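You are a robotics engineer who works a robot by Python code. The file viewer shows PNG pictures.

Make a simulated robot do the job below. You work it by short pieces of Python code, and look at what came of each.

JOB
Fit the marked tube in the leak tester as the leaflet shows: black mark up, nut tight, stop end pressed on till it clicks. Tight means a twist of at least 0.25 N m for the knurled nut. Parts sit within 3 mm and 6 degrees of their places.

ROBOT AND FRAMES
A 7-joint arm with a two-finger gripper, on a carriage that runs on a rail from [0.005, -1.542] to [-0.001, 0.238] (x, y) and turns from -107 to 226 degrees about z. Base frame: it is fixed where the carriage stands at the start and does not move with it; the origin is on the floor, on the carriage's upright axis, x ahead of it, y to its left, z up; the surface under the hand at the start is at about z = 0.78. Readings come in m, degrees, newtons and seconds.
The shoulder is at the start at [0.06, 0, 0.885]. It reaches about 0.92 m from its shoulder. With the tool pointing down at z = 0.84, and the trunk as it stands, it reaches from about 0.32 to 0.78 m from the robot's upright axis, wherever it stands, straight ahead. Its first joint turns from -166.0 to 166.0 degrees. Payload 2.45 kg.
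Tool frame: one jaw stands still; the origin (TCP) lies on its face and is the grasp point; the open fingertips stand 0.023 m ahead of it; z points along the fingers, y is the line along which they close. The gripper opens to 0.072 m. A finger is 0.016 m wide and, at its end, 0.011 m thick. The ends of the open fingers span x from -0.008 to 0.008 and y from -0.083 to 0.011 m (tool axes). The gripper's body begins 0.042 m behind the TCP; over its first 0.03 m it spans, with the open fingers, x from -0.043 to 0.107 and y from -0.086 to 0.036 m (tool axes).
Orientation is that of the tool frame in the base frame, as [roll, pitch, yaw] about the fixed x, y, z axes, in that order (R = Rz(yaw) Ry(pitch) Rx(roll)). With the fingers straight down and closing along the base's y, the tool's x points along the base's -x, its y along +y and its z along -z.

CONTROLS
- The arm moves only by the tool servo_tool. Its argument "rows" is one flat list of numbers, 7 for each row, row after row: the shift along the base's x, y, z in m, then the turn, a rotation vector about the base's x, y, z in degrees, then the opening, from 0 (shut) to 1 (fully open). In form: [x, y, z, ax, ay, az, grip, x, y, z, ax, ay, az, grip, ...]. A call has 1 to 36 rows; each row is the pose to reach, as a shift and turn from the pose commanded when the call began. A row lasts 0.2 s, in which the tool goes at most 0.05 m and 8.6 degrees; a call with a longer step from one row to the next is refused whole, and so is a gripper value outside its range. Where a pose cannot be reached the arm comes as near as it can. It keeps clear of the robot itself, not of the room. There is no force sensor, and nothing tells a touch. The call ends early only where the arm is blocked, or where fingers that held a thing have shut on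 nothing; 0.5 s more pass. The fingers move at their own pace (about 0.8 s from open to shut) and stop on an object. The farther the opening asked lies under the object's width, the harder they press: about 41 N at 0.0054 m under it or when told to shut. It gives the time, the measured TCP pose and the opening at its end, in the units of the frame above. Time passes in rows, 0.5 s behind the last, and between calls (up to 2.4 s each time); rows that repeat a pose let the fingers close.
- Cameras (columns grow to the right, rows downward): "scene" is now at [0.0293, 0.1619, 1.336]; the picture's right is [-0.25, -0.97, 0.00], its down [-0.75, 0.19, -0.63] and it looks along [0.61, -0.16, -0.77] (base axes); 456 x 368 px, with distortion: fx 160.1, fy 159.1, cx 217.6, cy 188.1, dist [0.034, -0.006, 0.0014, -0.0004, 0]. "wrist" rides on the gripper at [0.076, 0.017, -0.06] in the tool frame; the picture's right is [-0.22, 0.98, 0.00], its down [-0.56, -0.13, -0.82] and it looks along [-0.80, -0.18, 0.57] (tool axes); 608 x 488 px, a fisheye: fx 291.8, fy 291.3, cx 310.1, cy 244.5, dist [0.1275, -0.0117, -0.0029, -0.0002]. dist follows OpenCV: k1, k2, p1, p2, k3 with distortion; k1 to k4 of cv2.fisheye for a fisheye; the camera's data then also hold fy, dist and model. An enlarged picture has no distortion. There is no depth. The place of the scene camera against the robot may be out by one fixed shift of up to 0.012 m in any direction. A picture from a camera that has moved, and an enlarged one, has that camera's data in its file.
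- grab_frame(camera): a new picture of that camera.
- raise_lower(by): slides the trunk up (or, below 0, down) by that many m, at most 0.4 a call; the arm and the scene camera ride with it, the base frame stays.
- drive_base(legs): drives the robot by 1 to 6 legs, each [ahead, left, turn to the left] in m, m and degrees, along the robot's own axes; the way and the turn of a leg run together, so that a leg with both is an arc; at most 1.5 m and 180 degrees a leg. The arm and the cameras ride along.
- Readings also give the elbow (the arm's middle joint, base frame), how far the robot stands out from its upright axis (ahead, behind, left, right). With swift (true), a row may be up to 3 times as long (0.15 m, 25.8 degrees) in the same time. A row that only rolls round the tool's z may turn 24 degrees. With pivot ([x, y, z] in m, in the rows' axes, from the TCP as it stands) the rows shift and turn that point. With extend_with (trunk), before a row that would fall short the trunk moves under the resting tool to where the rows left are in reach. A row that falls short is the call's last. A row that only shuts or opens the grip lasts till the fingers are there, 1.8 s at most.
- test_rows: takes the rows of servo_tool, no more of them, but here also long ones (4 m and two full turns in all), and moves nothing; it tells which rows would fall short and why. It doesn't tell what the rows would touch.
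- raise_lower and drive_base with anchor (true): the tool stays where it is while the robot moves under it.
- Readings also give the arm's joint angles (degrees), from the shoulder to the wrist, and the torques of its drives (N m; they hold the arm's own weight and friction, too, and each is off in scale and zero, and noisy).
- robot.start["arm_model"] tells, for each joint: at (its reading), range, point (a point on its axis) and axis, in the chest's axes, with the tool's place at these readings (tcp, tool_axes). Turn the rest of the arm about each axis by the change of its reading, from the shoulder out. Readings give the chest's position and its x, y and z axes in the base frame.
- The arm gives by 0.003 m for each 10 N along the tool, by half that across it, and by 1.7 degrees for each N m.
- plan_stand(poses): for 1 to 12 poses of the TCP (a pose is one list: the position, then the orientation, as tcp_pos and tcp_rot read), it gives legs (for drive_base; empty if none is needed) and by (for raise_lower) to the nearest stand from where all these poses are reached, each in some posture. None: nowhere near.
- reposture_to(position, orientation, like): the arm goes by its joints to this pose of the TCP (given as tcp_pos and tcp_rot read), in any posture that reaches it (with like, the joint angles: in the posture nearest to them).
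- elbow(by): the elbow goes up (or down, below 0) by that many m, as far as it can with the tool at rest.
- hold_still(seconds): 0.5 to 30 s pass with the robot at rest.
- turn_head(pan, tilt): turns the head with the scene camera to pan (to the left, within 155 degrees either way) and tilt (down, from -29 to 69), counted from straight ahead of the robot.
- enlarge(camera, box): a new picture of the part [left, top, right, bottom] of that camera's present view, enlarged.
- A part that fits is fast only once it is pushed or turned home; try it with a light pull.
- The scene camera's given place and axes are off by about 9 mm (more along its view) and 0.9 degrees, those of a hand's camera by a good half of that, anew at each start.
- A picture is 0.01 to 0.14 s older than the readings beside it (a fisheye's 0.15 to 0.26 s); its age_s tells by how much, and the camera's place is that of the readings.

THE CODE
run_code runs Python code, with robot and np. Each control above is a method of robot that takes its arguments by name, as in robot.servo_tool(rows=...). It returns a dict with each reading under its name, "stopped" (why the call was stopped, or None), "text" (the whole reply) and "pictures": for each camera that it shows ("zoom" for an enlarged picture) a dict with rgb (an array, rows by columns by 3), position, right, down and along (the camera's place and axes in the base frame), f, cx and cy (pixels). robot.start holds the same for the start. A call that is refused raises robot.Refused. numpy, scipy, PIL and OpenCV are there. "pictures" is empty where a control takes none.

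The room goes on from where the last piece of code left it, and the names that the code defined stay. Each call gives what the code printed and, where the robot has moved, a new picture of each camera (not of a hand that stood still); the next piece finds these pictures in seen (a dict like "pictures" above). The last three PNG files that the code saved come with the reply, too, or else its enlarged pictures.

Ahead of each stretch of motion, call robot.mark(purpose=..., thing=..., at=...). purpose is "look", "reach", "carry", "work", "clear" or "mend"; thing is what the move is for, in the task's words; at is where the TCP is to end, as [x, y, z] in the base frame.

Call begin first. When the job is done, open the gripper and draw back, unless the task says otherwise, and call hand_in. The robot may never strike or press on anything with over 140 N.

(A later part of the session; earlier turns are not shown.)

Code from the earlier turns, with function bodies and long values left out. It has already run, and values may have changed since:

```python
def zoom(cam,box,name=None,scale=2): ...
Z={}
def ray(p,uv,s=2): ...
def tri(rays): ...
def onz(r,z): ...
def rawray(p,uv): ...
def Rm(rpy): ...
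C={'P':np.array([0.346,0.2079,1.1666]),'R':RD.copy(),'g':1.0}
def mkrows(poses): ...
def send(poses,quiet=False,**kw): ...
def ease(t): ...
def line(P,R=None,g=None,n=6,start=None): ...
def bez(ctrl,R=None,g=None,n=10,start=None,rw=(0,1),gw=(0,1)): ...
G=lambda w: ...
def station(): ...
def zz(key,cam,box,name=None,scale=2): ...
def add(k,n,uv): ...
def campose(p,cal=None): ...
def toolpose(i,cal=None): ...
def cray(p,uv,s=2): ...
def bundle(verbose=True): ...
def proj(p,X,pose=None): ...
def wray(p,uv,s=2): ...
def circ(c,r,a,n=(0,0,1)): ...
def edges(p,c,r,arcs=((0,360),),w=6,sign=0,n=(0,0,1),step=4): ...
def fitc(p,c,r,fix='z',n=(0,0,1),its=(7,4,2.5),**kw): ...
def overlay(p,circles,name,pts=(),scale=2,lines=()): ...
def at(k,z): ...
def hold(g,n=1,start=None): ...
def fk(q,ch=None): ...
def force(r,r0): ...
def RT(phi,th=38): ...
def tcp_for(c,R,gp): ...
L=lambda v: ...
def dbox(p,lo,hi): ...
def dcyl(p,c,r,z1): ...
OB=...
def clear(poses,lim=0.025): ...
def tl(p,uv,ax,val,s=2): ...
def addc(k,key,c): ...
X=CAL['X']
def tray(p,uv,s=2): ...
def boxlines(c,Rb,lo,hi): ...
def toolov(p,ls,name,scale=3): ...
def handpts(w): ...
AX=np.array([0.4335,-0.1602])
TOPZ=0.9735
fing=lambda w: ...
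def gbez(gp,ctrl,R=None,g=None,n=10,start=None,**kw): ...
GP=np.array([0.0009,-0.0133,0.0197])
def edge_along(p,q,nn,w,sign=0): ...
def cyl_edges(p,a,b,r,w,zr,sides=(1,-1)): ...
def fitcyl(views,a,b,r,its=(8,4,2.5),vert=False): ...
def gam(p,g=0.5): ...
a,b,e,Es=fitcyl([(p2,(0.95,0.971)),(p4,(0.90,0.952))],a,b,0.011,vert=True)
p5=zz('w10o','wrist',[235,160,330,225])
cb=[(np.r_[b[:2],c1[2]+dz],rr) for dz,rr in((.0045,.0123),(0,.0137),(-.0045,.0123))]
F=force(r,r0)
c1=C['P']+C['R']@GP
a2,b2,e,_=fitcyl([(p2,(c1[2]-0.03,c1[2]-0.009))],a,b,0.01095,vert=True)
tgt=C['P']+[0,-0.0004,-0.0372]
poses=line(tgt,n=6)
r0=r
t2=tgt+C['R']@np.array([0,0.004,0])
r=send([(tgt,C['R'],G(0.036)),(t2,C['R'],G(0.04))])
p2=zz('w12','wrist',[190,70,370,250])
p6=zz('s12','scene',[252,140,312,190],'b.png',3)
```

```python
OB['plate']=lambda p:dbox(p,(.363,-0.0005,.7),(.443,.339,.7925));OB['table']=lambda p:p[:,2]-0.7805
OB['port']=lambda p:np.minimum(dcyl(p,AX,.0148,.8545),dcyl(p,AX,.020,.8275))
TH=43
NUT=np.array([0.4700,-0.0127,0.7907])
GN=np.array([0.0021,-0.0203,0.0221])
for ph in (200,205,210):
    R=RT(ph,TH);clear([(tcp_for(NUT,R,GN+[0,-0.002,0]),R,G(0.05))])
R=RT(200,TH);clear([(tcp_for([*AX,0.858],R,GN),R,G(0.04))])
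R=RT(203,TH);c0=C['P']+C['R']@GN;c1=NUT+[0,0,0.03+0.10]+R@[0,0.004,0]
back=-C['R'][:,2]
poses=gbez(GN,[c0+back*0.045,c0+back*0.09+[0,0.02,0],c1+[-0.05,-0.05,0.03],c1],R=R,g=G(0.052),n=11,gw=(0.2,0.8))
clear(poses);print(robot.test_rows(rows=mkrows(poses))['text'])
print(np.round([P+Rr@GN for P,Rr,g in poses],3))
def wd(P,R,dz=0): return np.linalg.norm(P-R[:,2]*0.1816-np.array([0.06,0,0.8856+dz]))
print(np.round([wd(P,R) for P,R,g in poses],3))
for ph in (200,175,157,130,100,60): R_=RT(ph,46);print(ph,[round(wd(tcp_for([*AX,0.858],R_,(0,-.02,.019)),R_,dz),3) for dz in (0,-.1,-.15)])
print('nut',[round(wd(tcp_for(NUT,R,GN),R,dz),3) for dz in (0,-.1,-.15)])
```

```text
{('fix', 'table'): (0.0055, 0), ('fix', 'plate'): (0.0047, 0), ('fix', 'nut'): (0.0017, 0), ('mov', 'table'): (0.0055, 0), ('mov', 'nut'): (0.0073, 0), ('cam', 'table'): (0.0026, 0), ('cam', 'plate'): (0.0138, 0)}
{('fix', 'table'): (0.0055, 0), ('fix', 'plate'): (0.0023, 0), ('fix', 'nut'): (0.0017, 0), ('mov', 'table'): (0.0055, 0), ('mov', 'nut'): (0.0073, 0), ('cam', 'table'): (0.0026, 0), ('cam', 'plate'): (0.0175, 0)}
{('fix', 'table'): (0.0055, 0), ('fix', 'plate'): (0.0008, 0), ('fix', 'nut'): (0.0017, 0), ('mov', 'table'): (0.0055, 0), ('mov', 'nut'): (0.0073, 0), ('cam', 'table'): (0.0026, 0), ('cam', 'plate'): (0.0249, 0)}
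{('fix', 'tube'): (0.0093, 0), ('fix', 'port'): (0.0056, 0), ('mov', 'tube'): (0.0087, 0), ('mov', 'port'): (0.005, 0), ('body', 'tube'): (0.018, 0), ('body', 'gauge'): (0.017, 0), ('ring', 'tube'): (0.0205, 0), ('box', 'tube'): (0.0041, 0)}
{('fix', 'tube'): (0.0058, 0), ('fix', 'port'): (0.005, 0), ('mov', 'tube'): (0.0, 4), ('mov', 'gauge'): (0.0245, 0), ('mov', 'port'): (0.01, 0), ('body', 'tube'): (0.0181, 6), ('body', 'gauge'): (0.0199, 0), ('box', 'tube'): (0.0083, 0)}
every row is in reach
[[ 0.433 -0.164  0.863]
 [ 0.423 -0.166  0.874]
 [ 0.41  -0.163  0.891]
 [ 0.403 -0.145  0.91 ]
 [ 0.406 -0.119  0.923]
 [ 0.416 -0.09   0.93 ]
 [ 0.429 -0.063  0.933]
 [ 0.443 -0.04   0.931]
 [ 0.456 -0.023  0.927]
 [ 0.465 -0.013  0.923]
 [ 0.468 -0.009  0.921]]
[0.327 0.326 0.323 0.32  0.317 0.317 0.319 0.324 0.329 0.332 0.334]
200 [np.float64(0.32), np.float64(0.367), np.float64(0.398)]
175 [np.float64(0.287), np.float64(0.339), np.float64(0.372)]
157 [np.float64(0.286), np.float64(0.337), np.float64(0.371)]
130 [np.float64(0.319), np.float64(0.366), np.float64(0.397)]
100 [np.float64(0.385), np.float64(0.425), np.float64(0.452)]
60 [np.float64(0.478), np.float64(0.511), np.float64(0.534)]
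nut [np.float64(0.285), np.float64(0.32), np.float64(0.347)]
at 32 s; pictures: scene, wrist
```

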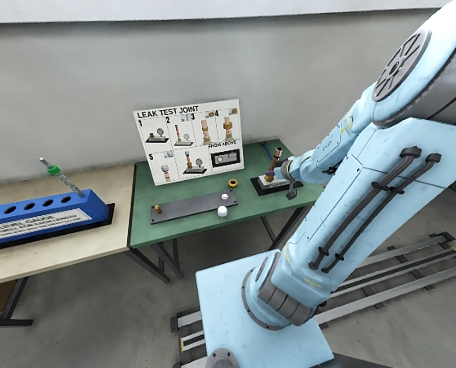

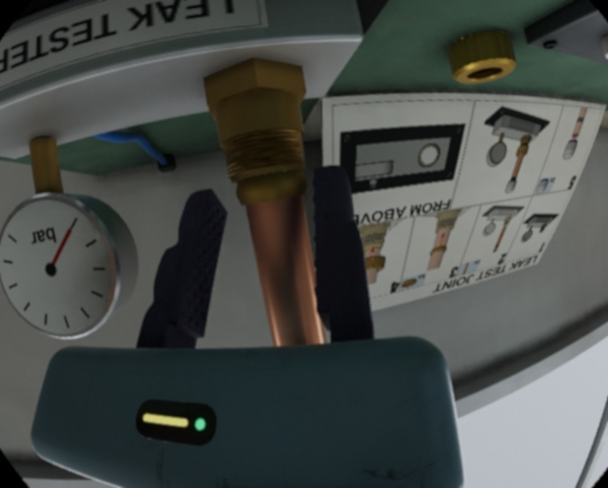

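```python
for uv,xs in (((370,650),(0.103,0.107)),((460,675),(0.084,0.088))):
    for x_ in xs:
        pt=tl(Z['s_hand2'],uv,0,x_);print(pt,'height over table',(RT(200,42.5)@(pt-GN)+NUT)[2]-0.7805)
TH=42.5
R=RT(200,TH);c1=NUT+[0,0,0.03+0.10]+R@[0,0.003,0]
poses=gbez(GN,[c0+back*0.05+[-0.01,0,0],c0+[-0.085,-0.02,0.06],c0+[-0.08,0.07,0.07],c1+[-0.04,-0.01,0.02],c1],R=R,g=G(0.052),n=12,gw=(0.5,1))
clear(poses);t=robot.test_rows(rows=mkrows(poses))['text'];print(t)
dmin=min(OB['tube'](handpts(g*.072)['mov']@Rr.T+P).min() for P,Rr,g in poses);print(dmin)
if t.startswith('every') and dmin>0.009:
    robot.mark(purpose='reach',thing='knurled nut',at=L(poses[-1][0]-[0,0,0.1]))
    r=send(poses)
    r=robot.raise_lower(by=-0.10);print(r['text']);C['P']=C['P']+[0,0,-0.10];C['last']=r;print(C['P'])
    i=station()
    p1=zz('w13','wrist',[170,40,380,240]);p3=zz('s13','scene',[205,145,275,203])
    print(p3['position'])
    cs=[(X['nut'],.0116),(X['nut']-[0,0,.002],.0205),(X['nut']-[0,0,.019],.0205)]
    overlay(p1,cs,'a.png');overlay(p3,cs+[(X['scrFR'],.002)],'b.png',scale=3)
```

```text
[ 0.103    0.01512 -0.06552] height over table 0.0066331656192075705
[ 0.107    0.01406 -0.0673 ] height over table 0.005242534843689861
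[ 0.084    0.01195 -0.05303] height over table 0.010264432322097172
[ 0.088    0.01104 -0.05488] height over table 0.008925830025723558
{('fix', 'tube'): (0.006, 0), ('fix', 'port'): (0.0048, 0), ('mov', 'tube'): (0.0116, 1), ('mov', 'gauge'): (0.0248, 0), ('mov', 'port'): (0.0097, 0), ('body', 'tube'): (0.0228, 0), ('body', 'gauge'): (0.02, 0), ('box', 'tube'): (0.0087, 0)}
every row is in reach
0.011605408246228122
t 34.6 stopped None cmd [0.44946 0.00462 0.93841] err mm [-0.6  1.5 -0.4] rot err [ 0.21  0.08 -0.1 ] grip 0.0527
  q [36.7, -0.7, 28.9, 139.4, 78.1, 21.7, -109.4] tau [1.07, -5.05, -0.22, -6.27, 0.18, 0.1, -0.22] chest [-0.0004, -0.0006, 0.8853]
time: 36.4
tcp_pos: [0.4492, 0.0057, 0.8391]
tcp_rot: [179.7, 42.5, -160.3]
grip_width: 0.0527
joint angles: [41.8, -0.7, 33.9, 139.3, 77.9, 21.9, -109.4]
joint torques: [0.34, -4.18, -0.43, -6.24, 0.17, -0.11, -0.2]
elbow: [0.0965, 0.0001, 1.1896]
trunk travel left (down, up): [-0.268, 0.322]
robot x, y, heading: [0.001, -0.0022, -0.1]
stands out: [0.491, 0.228, 0.448, 1.753]
chest position: [0.0014, -0.0001, 0.7849]
chest axes: [[1.0, 0.0, 0.0], [0.0, 1.0, 0.0], [0.0, 0.0, 1.0]]
head pan, tilt: [-14.3, 50.7]
[0.44946 0.00462 0.83841]
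[0.0293 0.1619 1.2359]
at 36 s; pictures: scene, wrist, a.png, b.png
```

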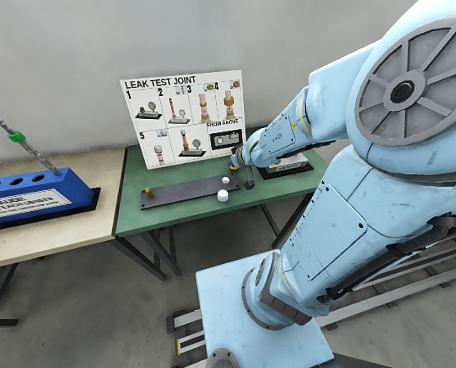

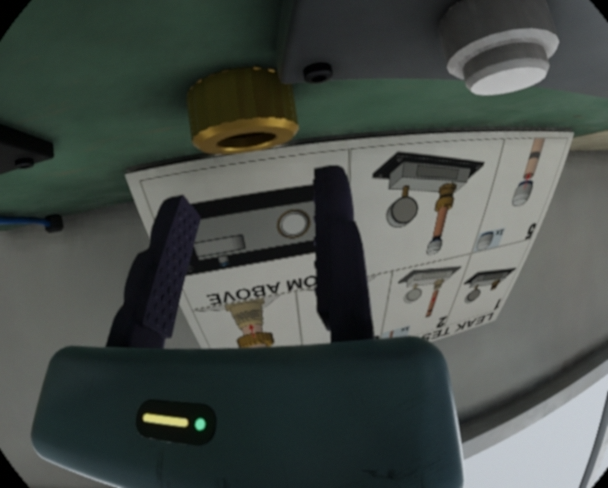

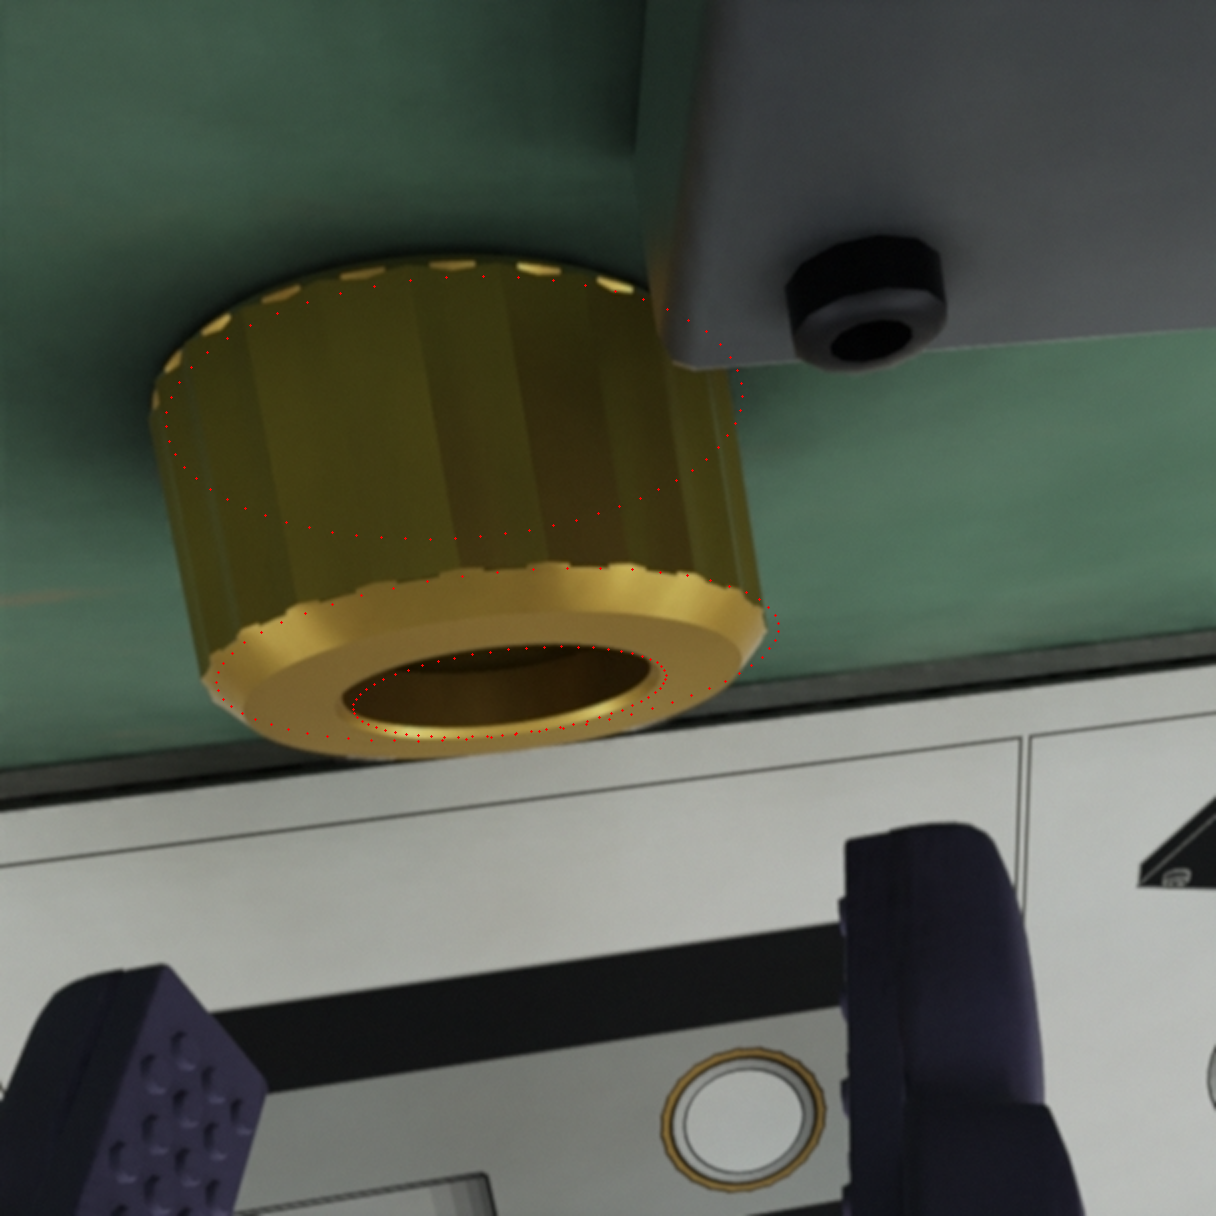

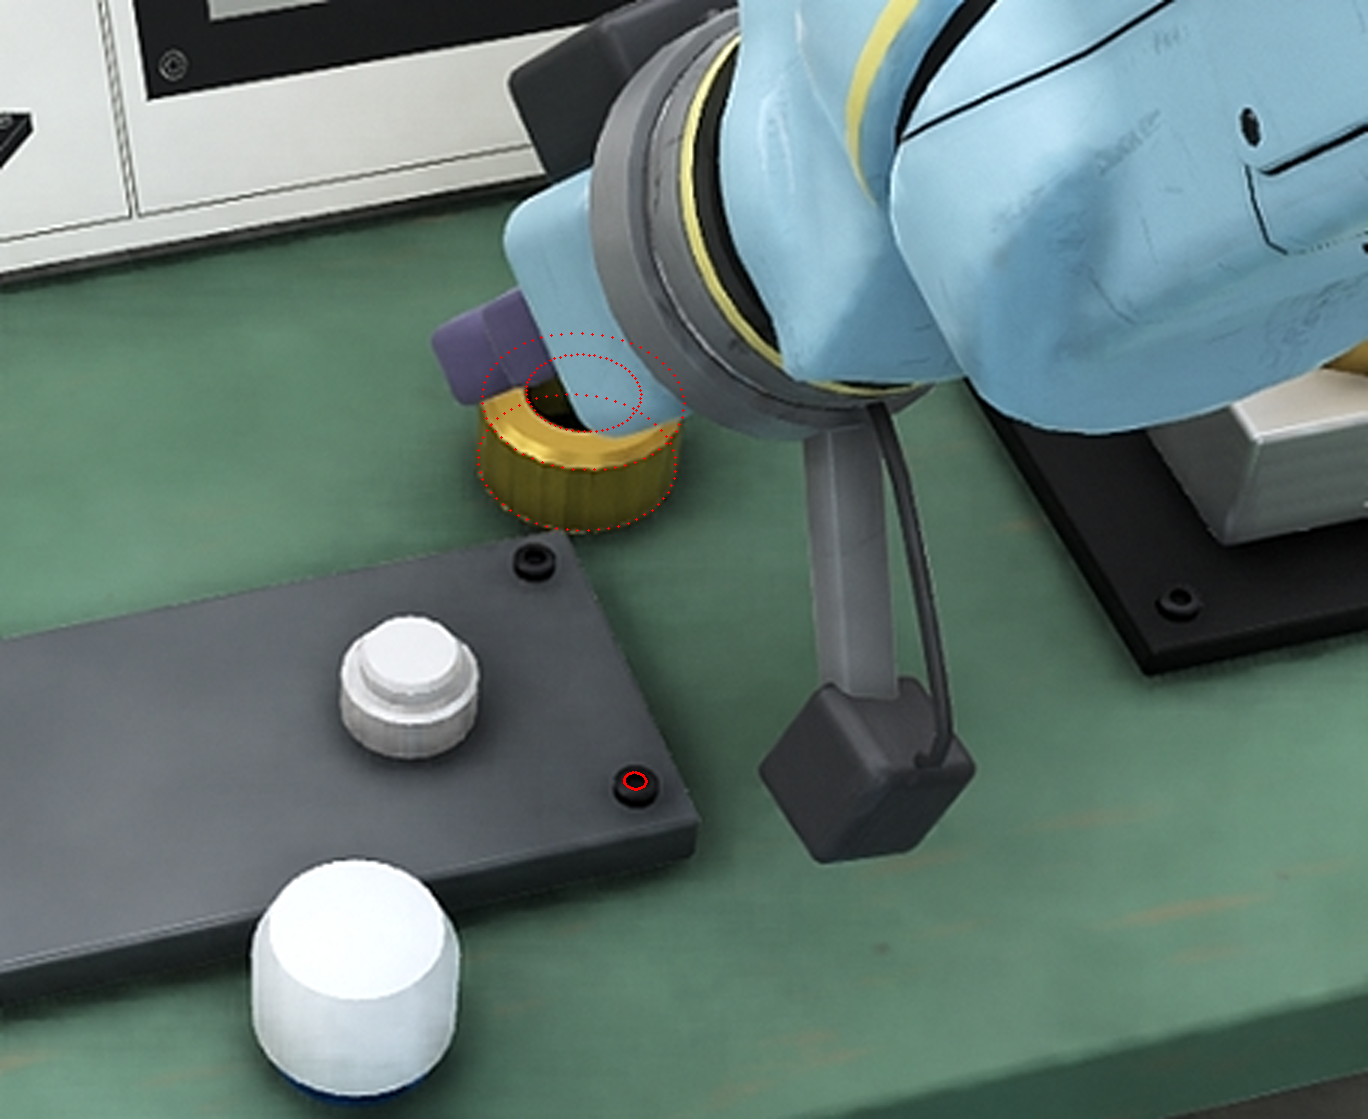

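```python
CH=np.array([-0.0004,-0.0006,0.7855])
nt=fitc(Z['w13'],X['nut']+[0.0003,-0.001,0],.0183,fix='z',its=(4,3));print(nt[:3])
NUT=np.array([0.4702,-0.0136,0.7907])
R=C['R'];gr=tcp_for(NUT,R,GN)
poses=bez([gr+R@[0,0.003,0]+[0,0,0.008],gr+R@[0,0.002,0],gr],g=G(0.048),n=6)
clear(poses);t=robot.test_rows(rows=mkrows(poses))['text'];print(t)
if t.startswith('every'):
    robot.mark(purpose='reach',thing='knurled nut',at=L(gr))
    r0=r;r=send(poses+hold(G(0.048),1,poses[-1])+hold(0,1,poses[-1]));print(force(r,r0))
    i=station()
    p1=zz('w14','wrist',[170,100,370,280]);p3=zz('s14','scene',[205,145,275,203])
    cs=[(NUT+[0,0,.0101],.0183),(NUT+[0,0,.008],.0205),(NUT-[0,0,.009],.0205)]
    overlay(gam(p1,.7),cs,'a.png');overlay(p3,cs,'b.png',scale=3)
```

```text
(array([ 0.4694 , -0.01359,  0.80082]), 0.018343270509519387, 0.12661614720434722)
{('fix', 'plate'): (0.0052, 5), ('fix', 'nut'): (0.0, 5), ('mov', 'nut'): (0.0068, 3), ('cam', 'plate'): (0.013, 5), ('fix', 'table'): (0.0056, 5), ('mov', 'table'): (0.0056, 5), ('cam', 'table'): (0.0038, 5)}
every row is in reach
t 38.8 stopped None cmd [0.45068 0.0009  0.80841] err mm [-0.3  1.7  0.8] rot err [ 0.21  0.08 -0.1 ] grip 0.0402
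  q [40.4, 4.1, 33.6, 142.0, 99.3, 19.2, -131.4] tau [0.71, -5.41, 0.73, -5.85, 0.11, 0.34, -0.19] chest [0.0014, -0.0001, 0.7849]
[-4.3  1.9  4.3]
at 39 s; pictures: scene, wrist, a.png, b.png
```

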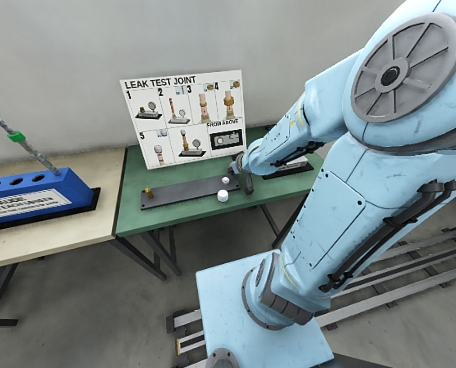

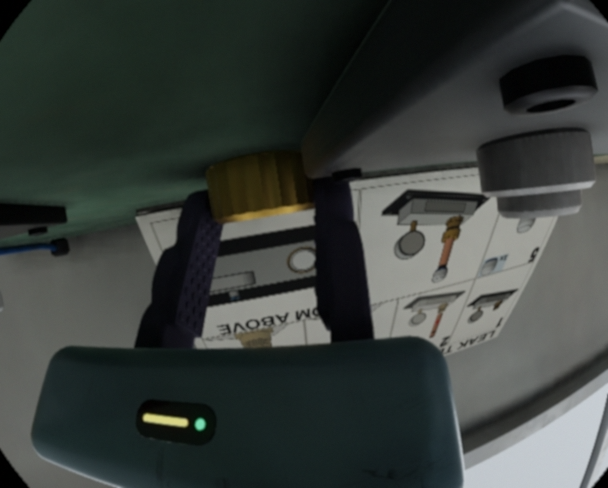

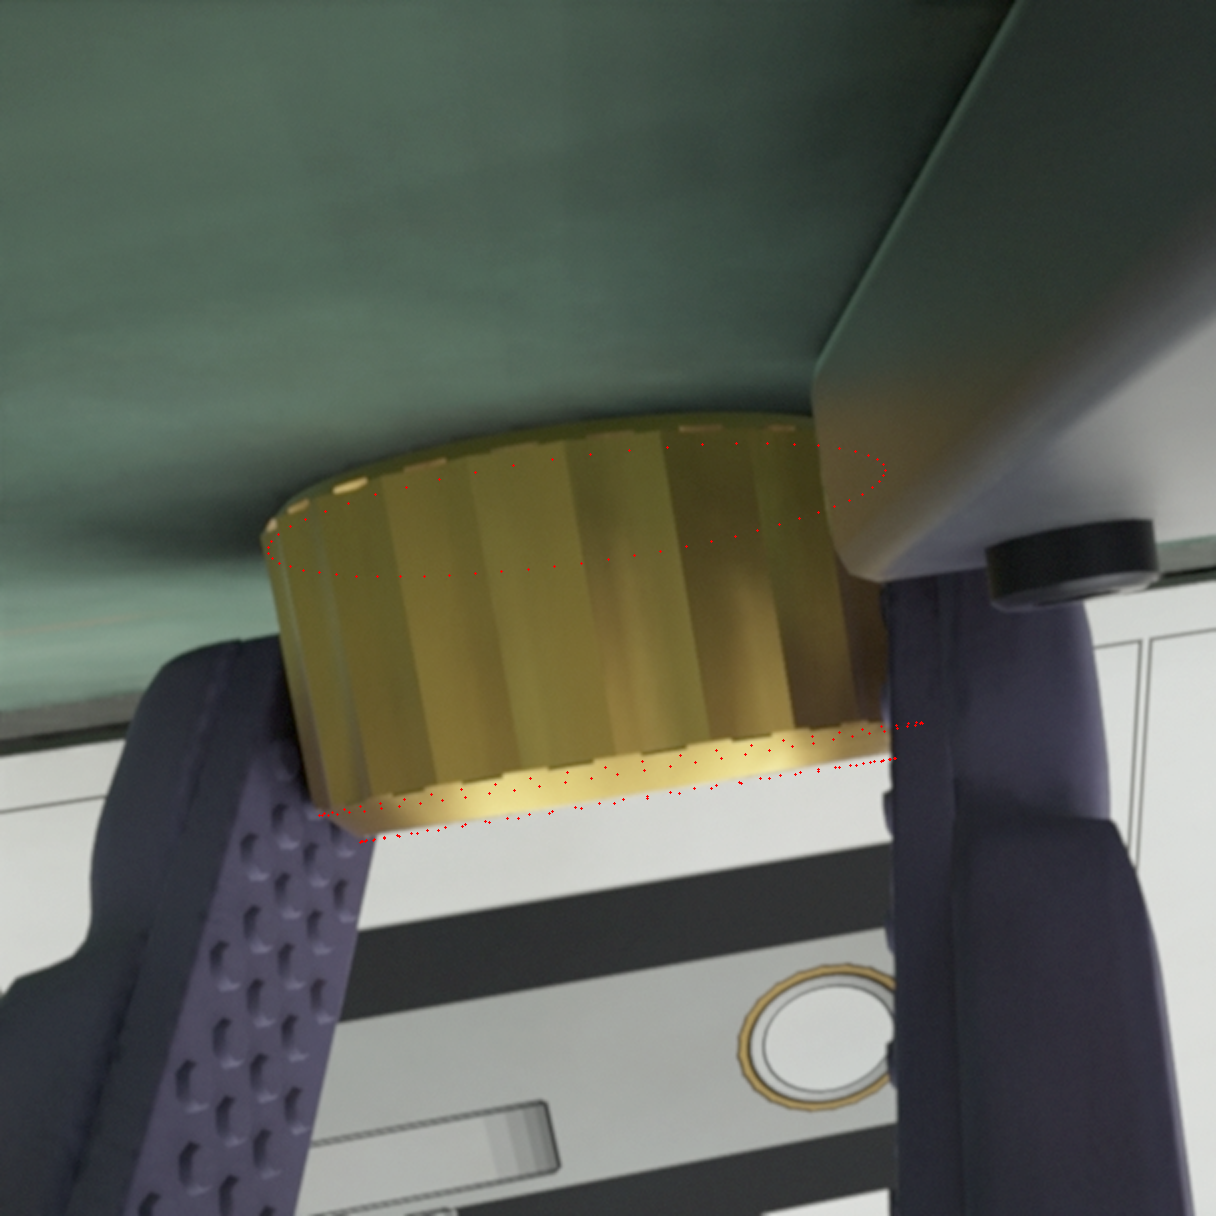

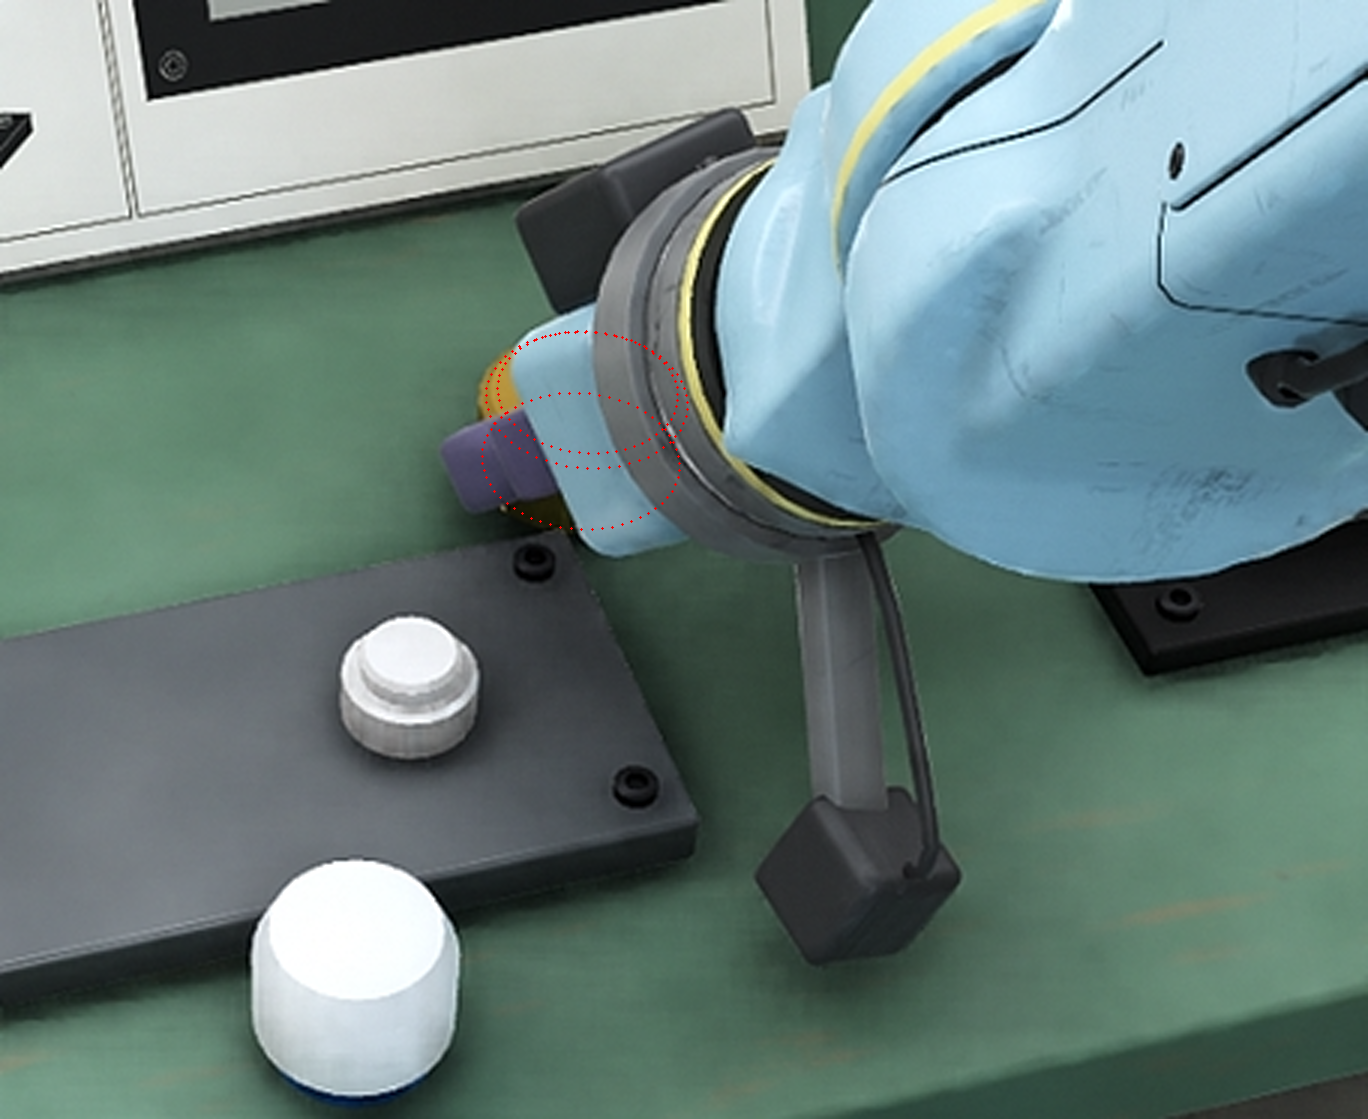

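```python
C['w']=0.0402
GN=GN+C['R'].T@np.array([0,0,-0.0005])
c0=C['P']+C['R']@GN;c1=np.array([0.4340,-0.1604,TOPZ+0.0155])
poses=gbez(GN,[c0+[0,0,0.08],c0+[-0.005,-0.02,0.19],c1+[0.005,0.02,0.06],c1],n=15)
clear(poses);t=robot.test_rows(rows=mkrows(poses))['text'];print(t)
cc=np.array([P+Rr@GN for P,Rr,g in poses]);d=np.hypot(np.maximum(np.linalg.norm(cc[:,:2]-AX,axis=1)-0.032,0),np.maximum(cc[:,2]-0.0105-TOPZ,0));print(np.round(d,3))
if t.startswith('every') and d[:-3].min()>0.012:
    robot.mark(purpose='carry',thing='knurled nut',at=L(poses[-1][0]))
    r=send(poses);i=station()
    p1=zz('w15','wrist',[170,40,370,240]);p3=zz('s15','scene',[258,100,318,150])
    cs=[([*AX,TOPZ],.011),(c1+[0,0,.0101],.0183),(c1+[0,0,.008],.0205),(c1-[0,0,.009],.0205)]
    overlay(p1,cs,'a.png');overlay(p3,cs,'b.png',scale=3)
```

```text
{('fix', 'table'): (0.0095, 0), ('fix', 'plate'): (0.0074, 0), ('fix', 'nut'): (0.0, 0), ('mov', 'table'): (0.0095, 0), ('mov', 'nut'): (0.0004, 0), ('cam', 'table'): (0.0077, 0), ('cam', 'plate'): (0.0133, 0), ('body', 'tube'): (0.0189, 7), ('mov', 'tube'): (0.0148, 14), ('fix', 'tube'): (0.0146, 14)}
every row is in reach
[0.119 0.119 0.118 0.115 0.11  0.102 0.09  0.075 0.056 0.036 0.025 0.025
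 0.018 0.009 0.005]
t 42.3 stopped None cmd [ 0.41448 -0.1459   1.00721] err mm [ 1.9  0.7 -1. ] rot err [ 0.21  0.07 -0.2 ] grip 0.0402
  q [49.7, -8.1, 10.3, 113.7, 26.1, 68.5, -96.9] tau [0.48, -4.75, -0.18, -8.39, 0.58, -0.27, -0.15] chest [0.0014, -0.0001, 0.7849]
at 42 s; pictures: scene, wrist, a.png, b.png
```

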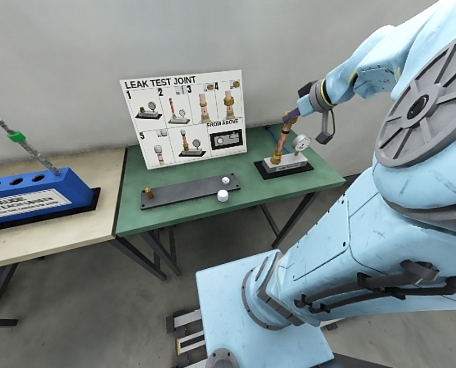

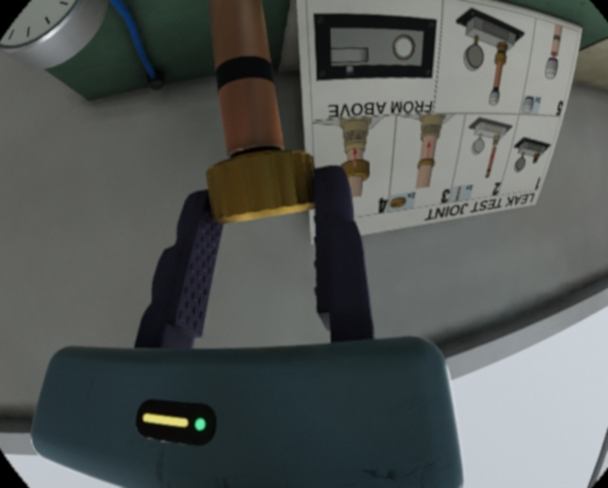

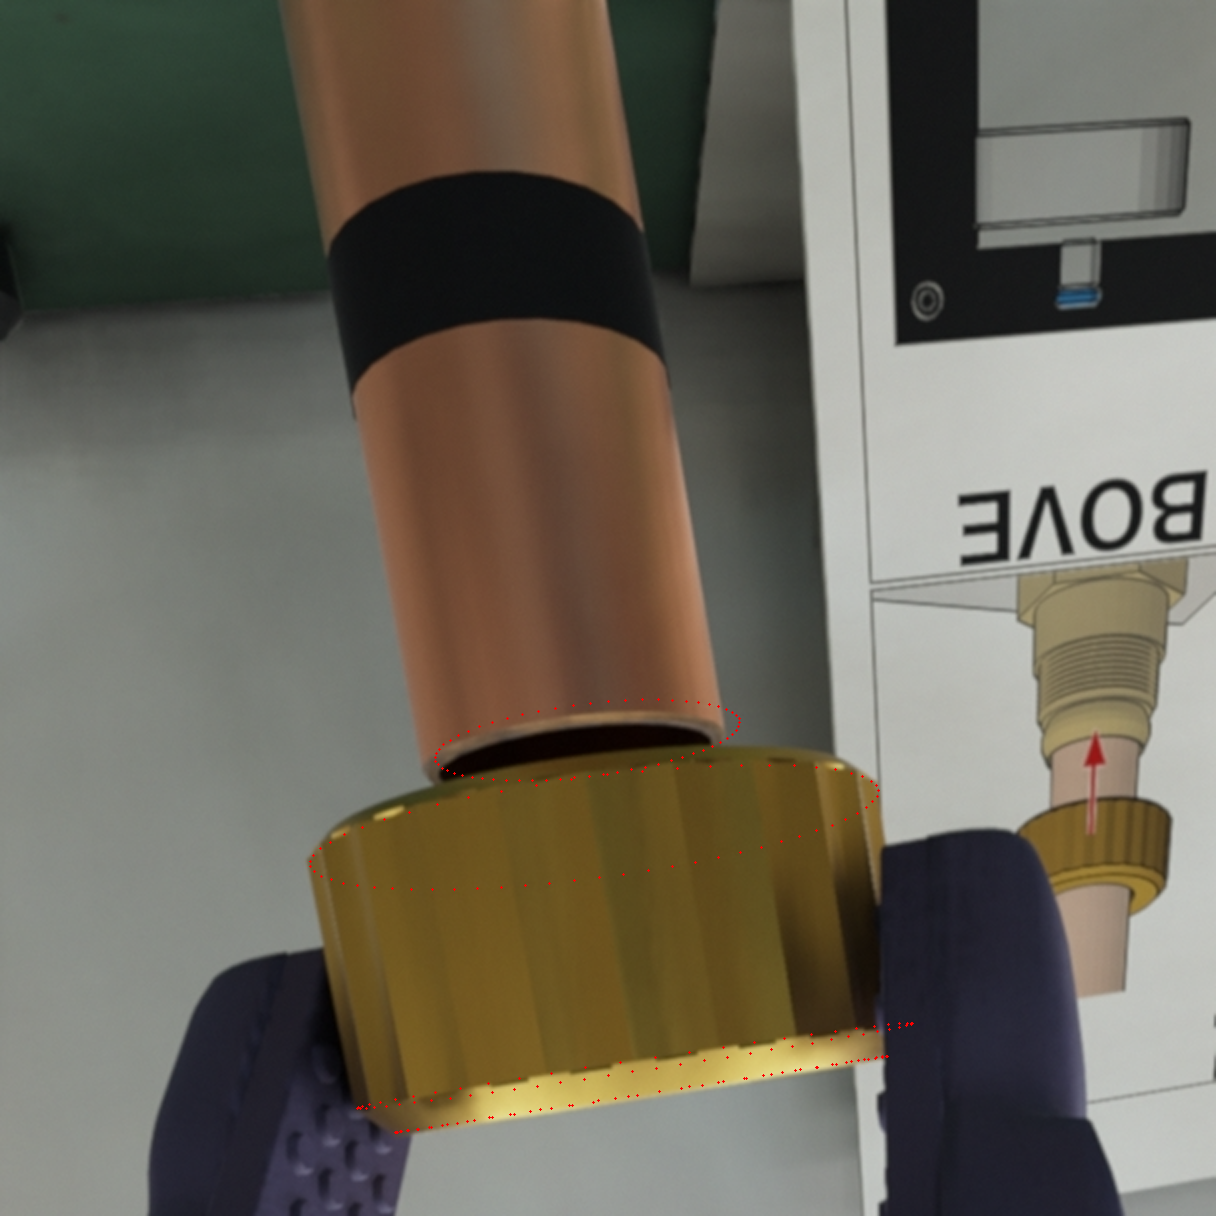

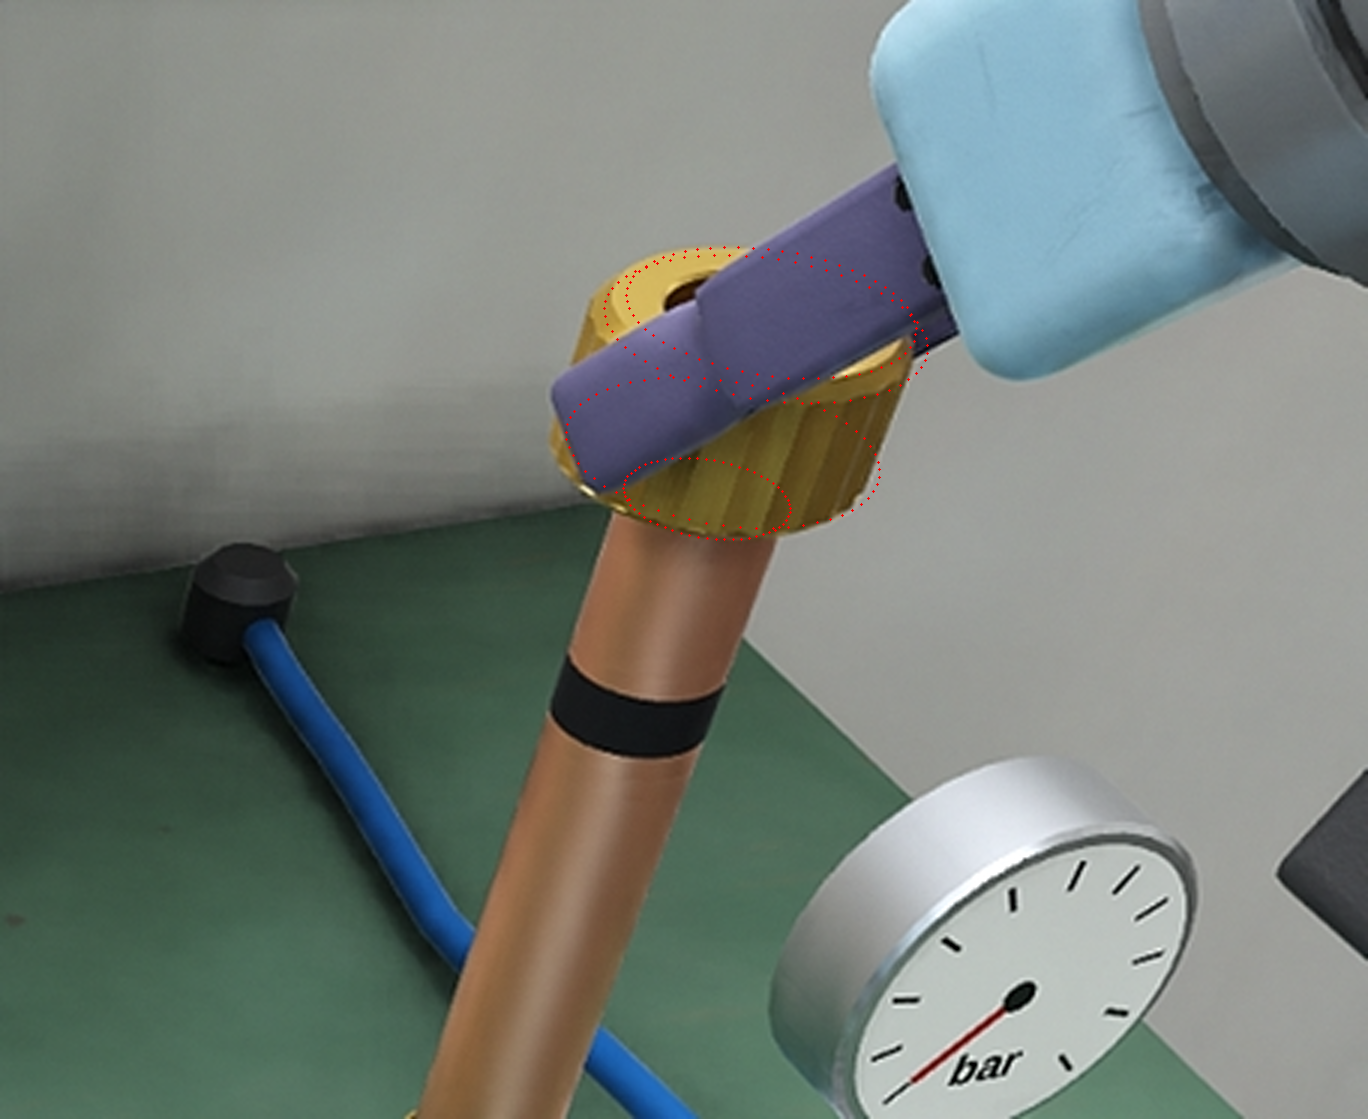

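```python
def lat(p,c,r,zr,sides=(1,-1),its=(8,4,2.5),free=True):
    # lateral offset and apparent radius of an upright cylinder in one view; returns plane normal, offset
    c=np.array(c[:2],float);Tc=campose(p)[1];v=c-Tc[:2];v/=np.linalg.norm(v);t=np.array([-v[1],v[0]])
    for w in its:
        off=[]
        for sg in sides:
            E=cyl_edges(p,np.r_[c,0.8],np.r_[c,1.0],r,w*(1 if p['rgb'].shape[1]==456 else 2),zr if np.ndim(zr)==1 else zr[sides.index(sg)],(sg,))
            o,d=wray(p,E,1);d=d[:,:2]/np.linalg.norm(d[:,:2],axis=1)[:,None];n=np.c_[-d[:,1],d[:,0]]
            off.append(np.median(n@(o[:2]-c)))
        if len(sides)==2: c=c+t*np.mean(off);ra=abs(off[0]-off[1])/2;r=ra if free else r
        else: c=c+t*(off[0]-np.sign(off[0])*r);ra=r
    return t,float(t@c),ra
def offset(pw,ps,c1,rp,zw,zs,ztw,zts):
    a=lat(pw,c1,.011,ztw);b=lat(ps,c1,.011,zts);c=lat(pw,c1,rp,zw);d=lat(ps,c1,rp,zs)
    T=np.linalg.solve([a[0],b[0]],[a[1],b[1]]);N=np.linalg.solve([c[0],d[0]],[c[1],d[1]])
    print('tube',T,'part',N,'radii',np.round(1000*np.array([a[2],b[2],c[2],d[2]]),2),'move mm',np.round(1000*(T-N),2))
    return T-N
z=c1[2]
o=offset(p1,p3,c1,.0205,(z-.009,z-.005),(z-.008,z+.007),(0.93,0.968),(0.92,0.965))
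if np.linalg.norm(o)<0.003:
    tgt=C['P']+[*o,-0.015]
    robot.mark(purpose='carry',thing='knurled nut',at=L(tgt))
    r0=r;r=send(bez([tgt+[0,0,0.012],tgt],n=4));i=station();print(force(r,r0))
    c1=C['P']+C['R']@GN;z=c1[2]
    p1=zz('w16','wrist',[170,40,370,240],'a.png');p3=zz('s16','scene',[262,103,312,145],'b.png',3)
    o=offset(p1,p3,c1,.0205,(z-.009,z-.005),(z-.008,z+.007),(0.925,0.958),(0.91,0.95))
```

```text
tube [ 0.43522 -0.16126] part [ 0.43657 -0.16037] radii [10.95 10.89 20.56 20.81] move mm [-1.35 -0.88]
t 43.5 stopped None cmd [ 0.41314 -0.14678  0.99221] err mm [ 0.3  0.9 -0.7] rot err [ 0.21  0.07 -0.2 ] grip 0.0402
  q [49.5, -7.7, 9.9, 116.1, 27.9, 66.3, -98.5] tau [0.49, -4.47, -0.06, -8.19, 0.57, -0.24, -0.16] chest [0.0014, -0.0001, 0.7849]
[ 0.2  0.2 -0.5]
tube [ 0.43503 -0.16122] part [ 0.43476 -0.16129] radii [10.87 10.83 20.54 20.74] move mm [0.27 0.08]
at 44 s; pictures: scene, wrist, a.png, b.png
```

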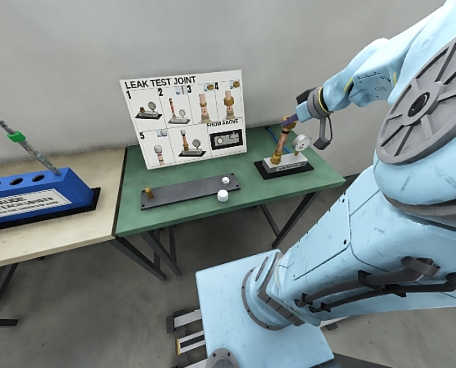

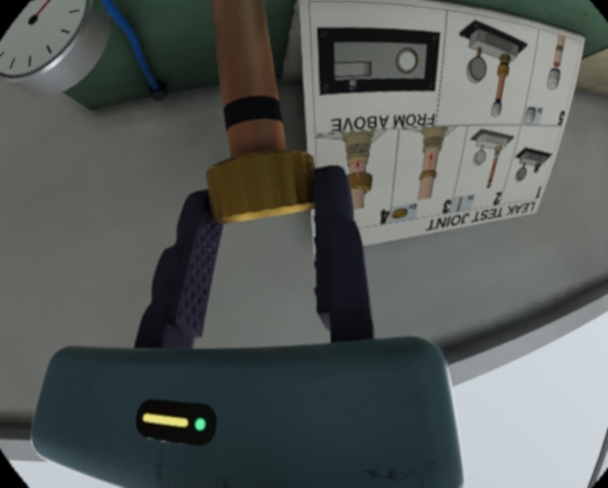

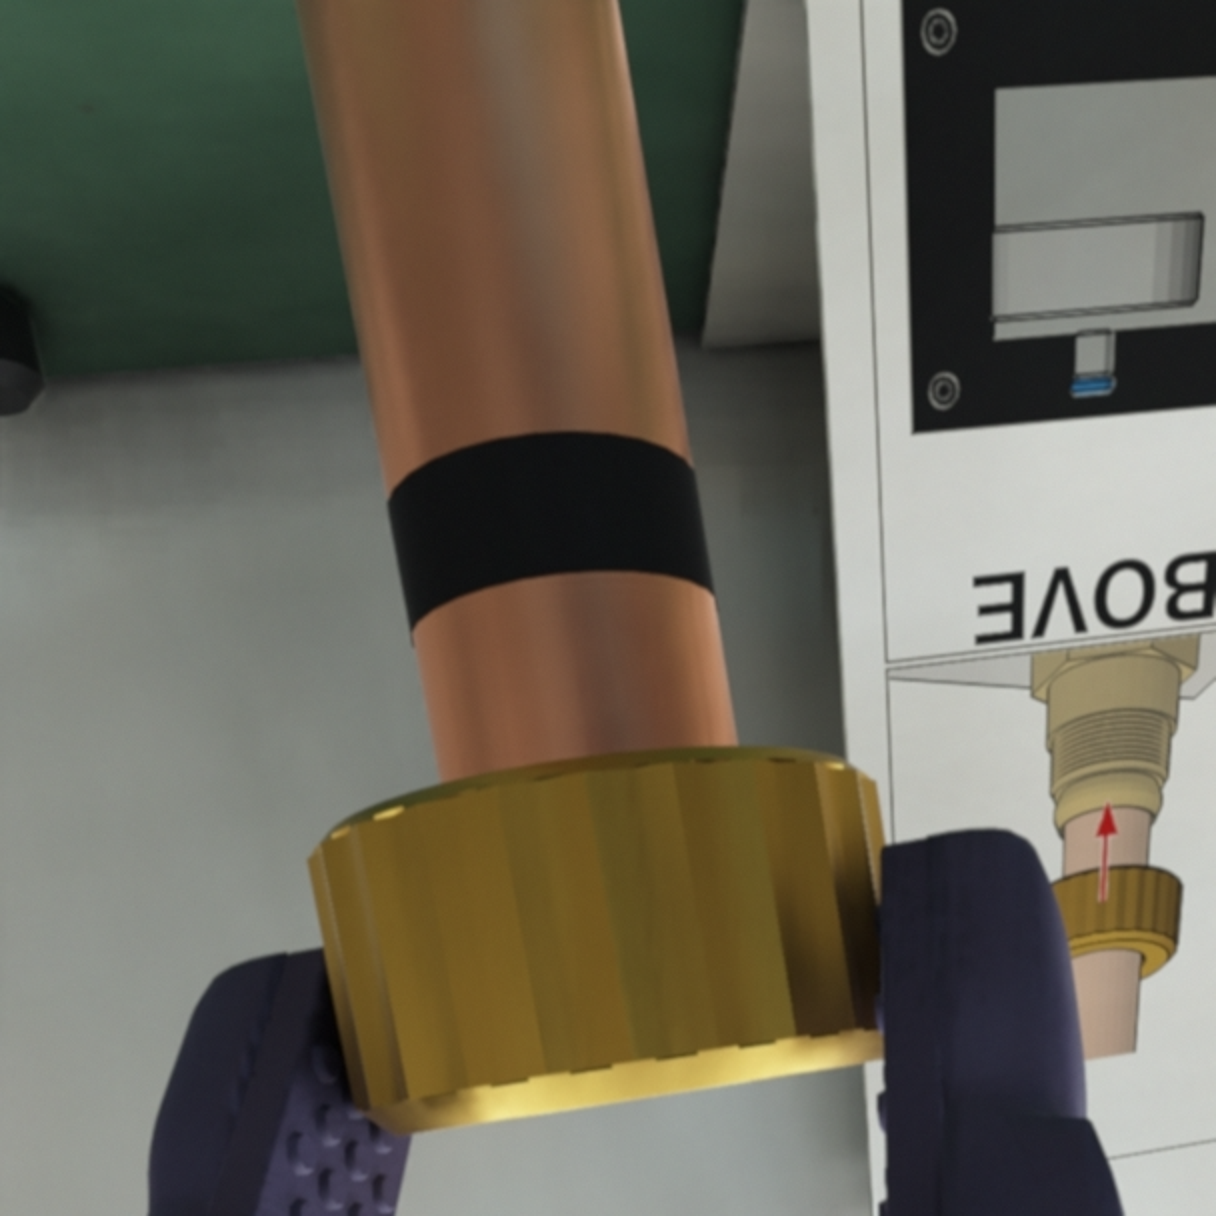

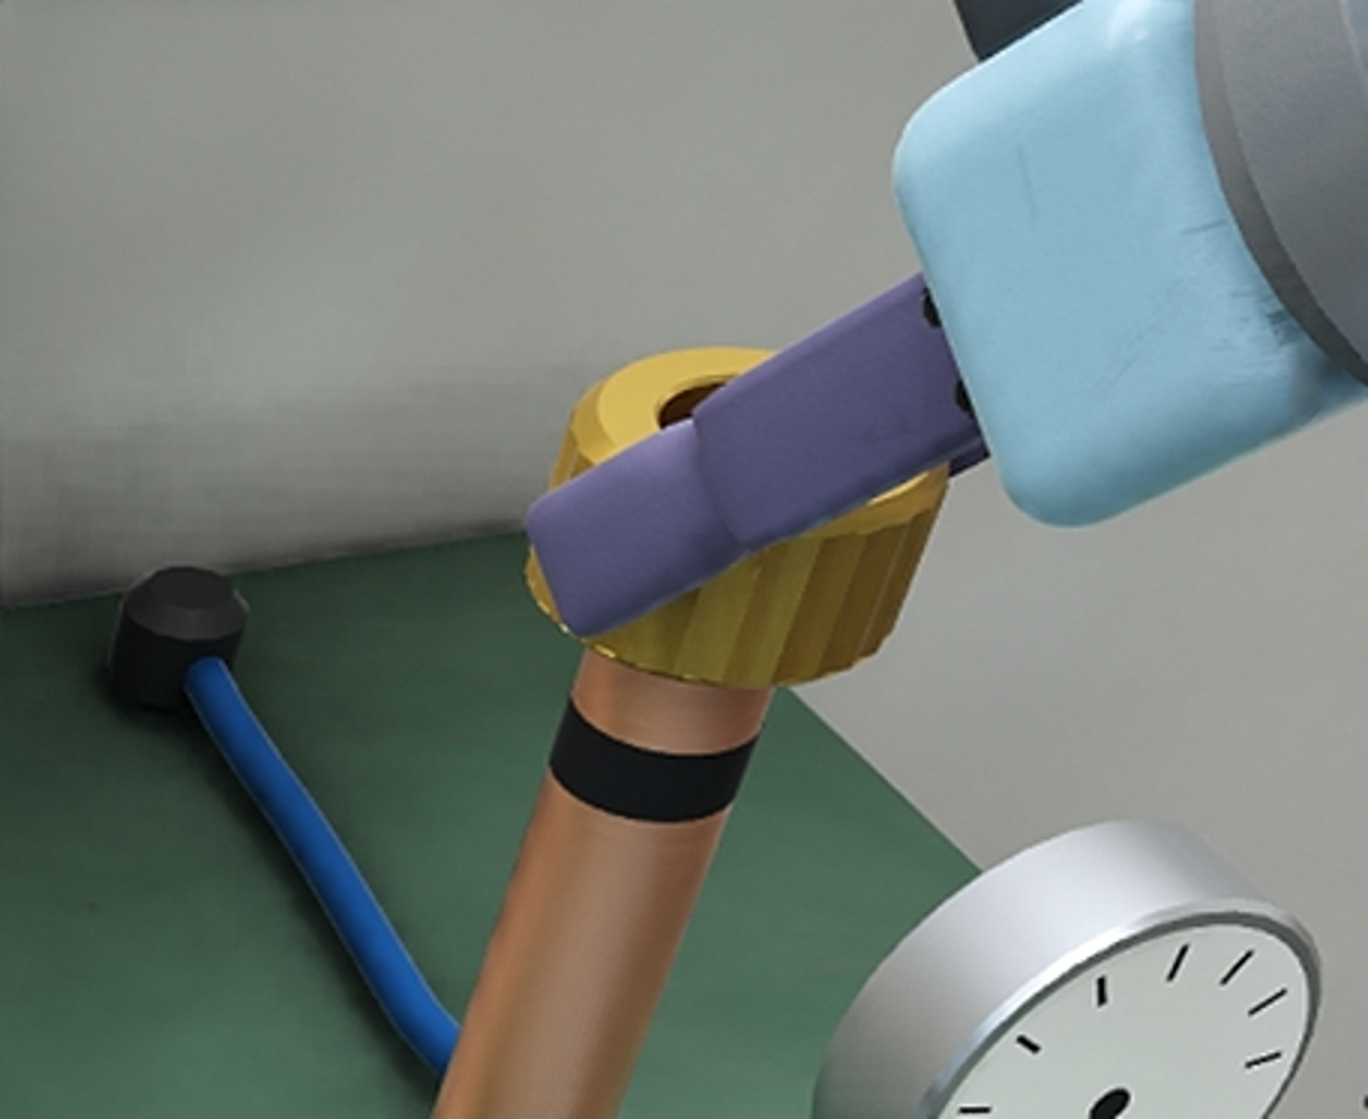

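```python
tgt=C['P']+[0.0003,0.0004,-0.096]
robot.mark(purpose='carry',thing='knurled nut',at=L(tgt))
r0=r;r=send(line(C['P']+[0.0002,0.0001,-0.0075],n=3));F=force(r,r0);print(F)
if F[2]>-3:
    r=send(line(tgt,n=11));print(force(r,r0))
i=station();c1=C['P']+C['R']@GN;z=c1[2];print(c1)
p1=zz('w17','wrist',[170,50,380,300],'a.png');p3=zz('s17','scene',[255,120,315,175],'b.png',3)
```

```text
t 44.3 stopped None cmd [ 0.41334 -0.14668  0.98471] err mm [-0.   2.5 -0.2] rot err [ 0.21  0.08 -0.1 ] grip 0.0402
  q [49.3, -7.7, 9.9, 117.3, 28.9, 65.1, -99.2] tau [0.18, -5.03, 0.1, -8.21, 0.56, -0.17, -0.13] chest [0.0014, -0.0001, 0.7849]
[-0.6  0.4  0.4]
t 46.8 stopped None cmd [ 0.41344 -0.14638  0.89621] err mm [-0.3  0.7  0.3] rot err [ 0.21  0.07 -0.2 ] grip 0.0402
  q [47.4, -2.7, 8.9, 129.2, 43.3, 51.3, -110.9] tau [0.84, -5.44, -0.3, -7.67, 0.41, 0.11, -0.2] chest [0.0015, -0.0002, 0.7849]
[-4.2  1.3  2.2]
[ 0.43295 -0.16088  0.878  ]
at 47 s; pictures: scene, wrist, a.png, b.png
```

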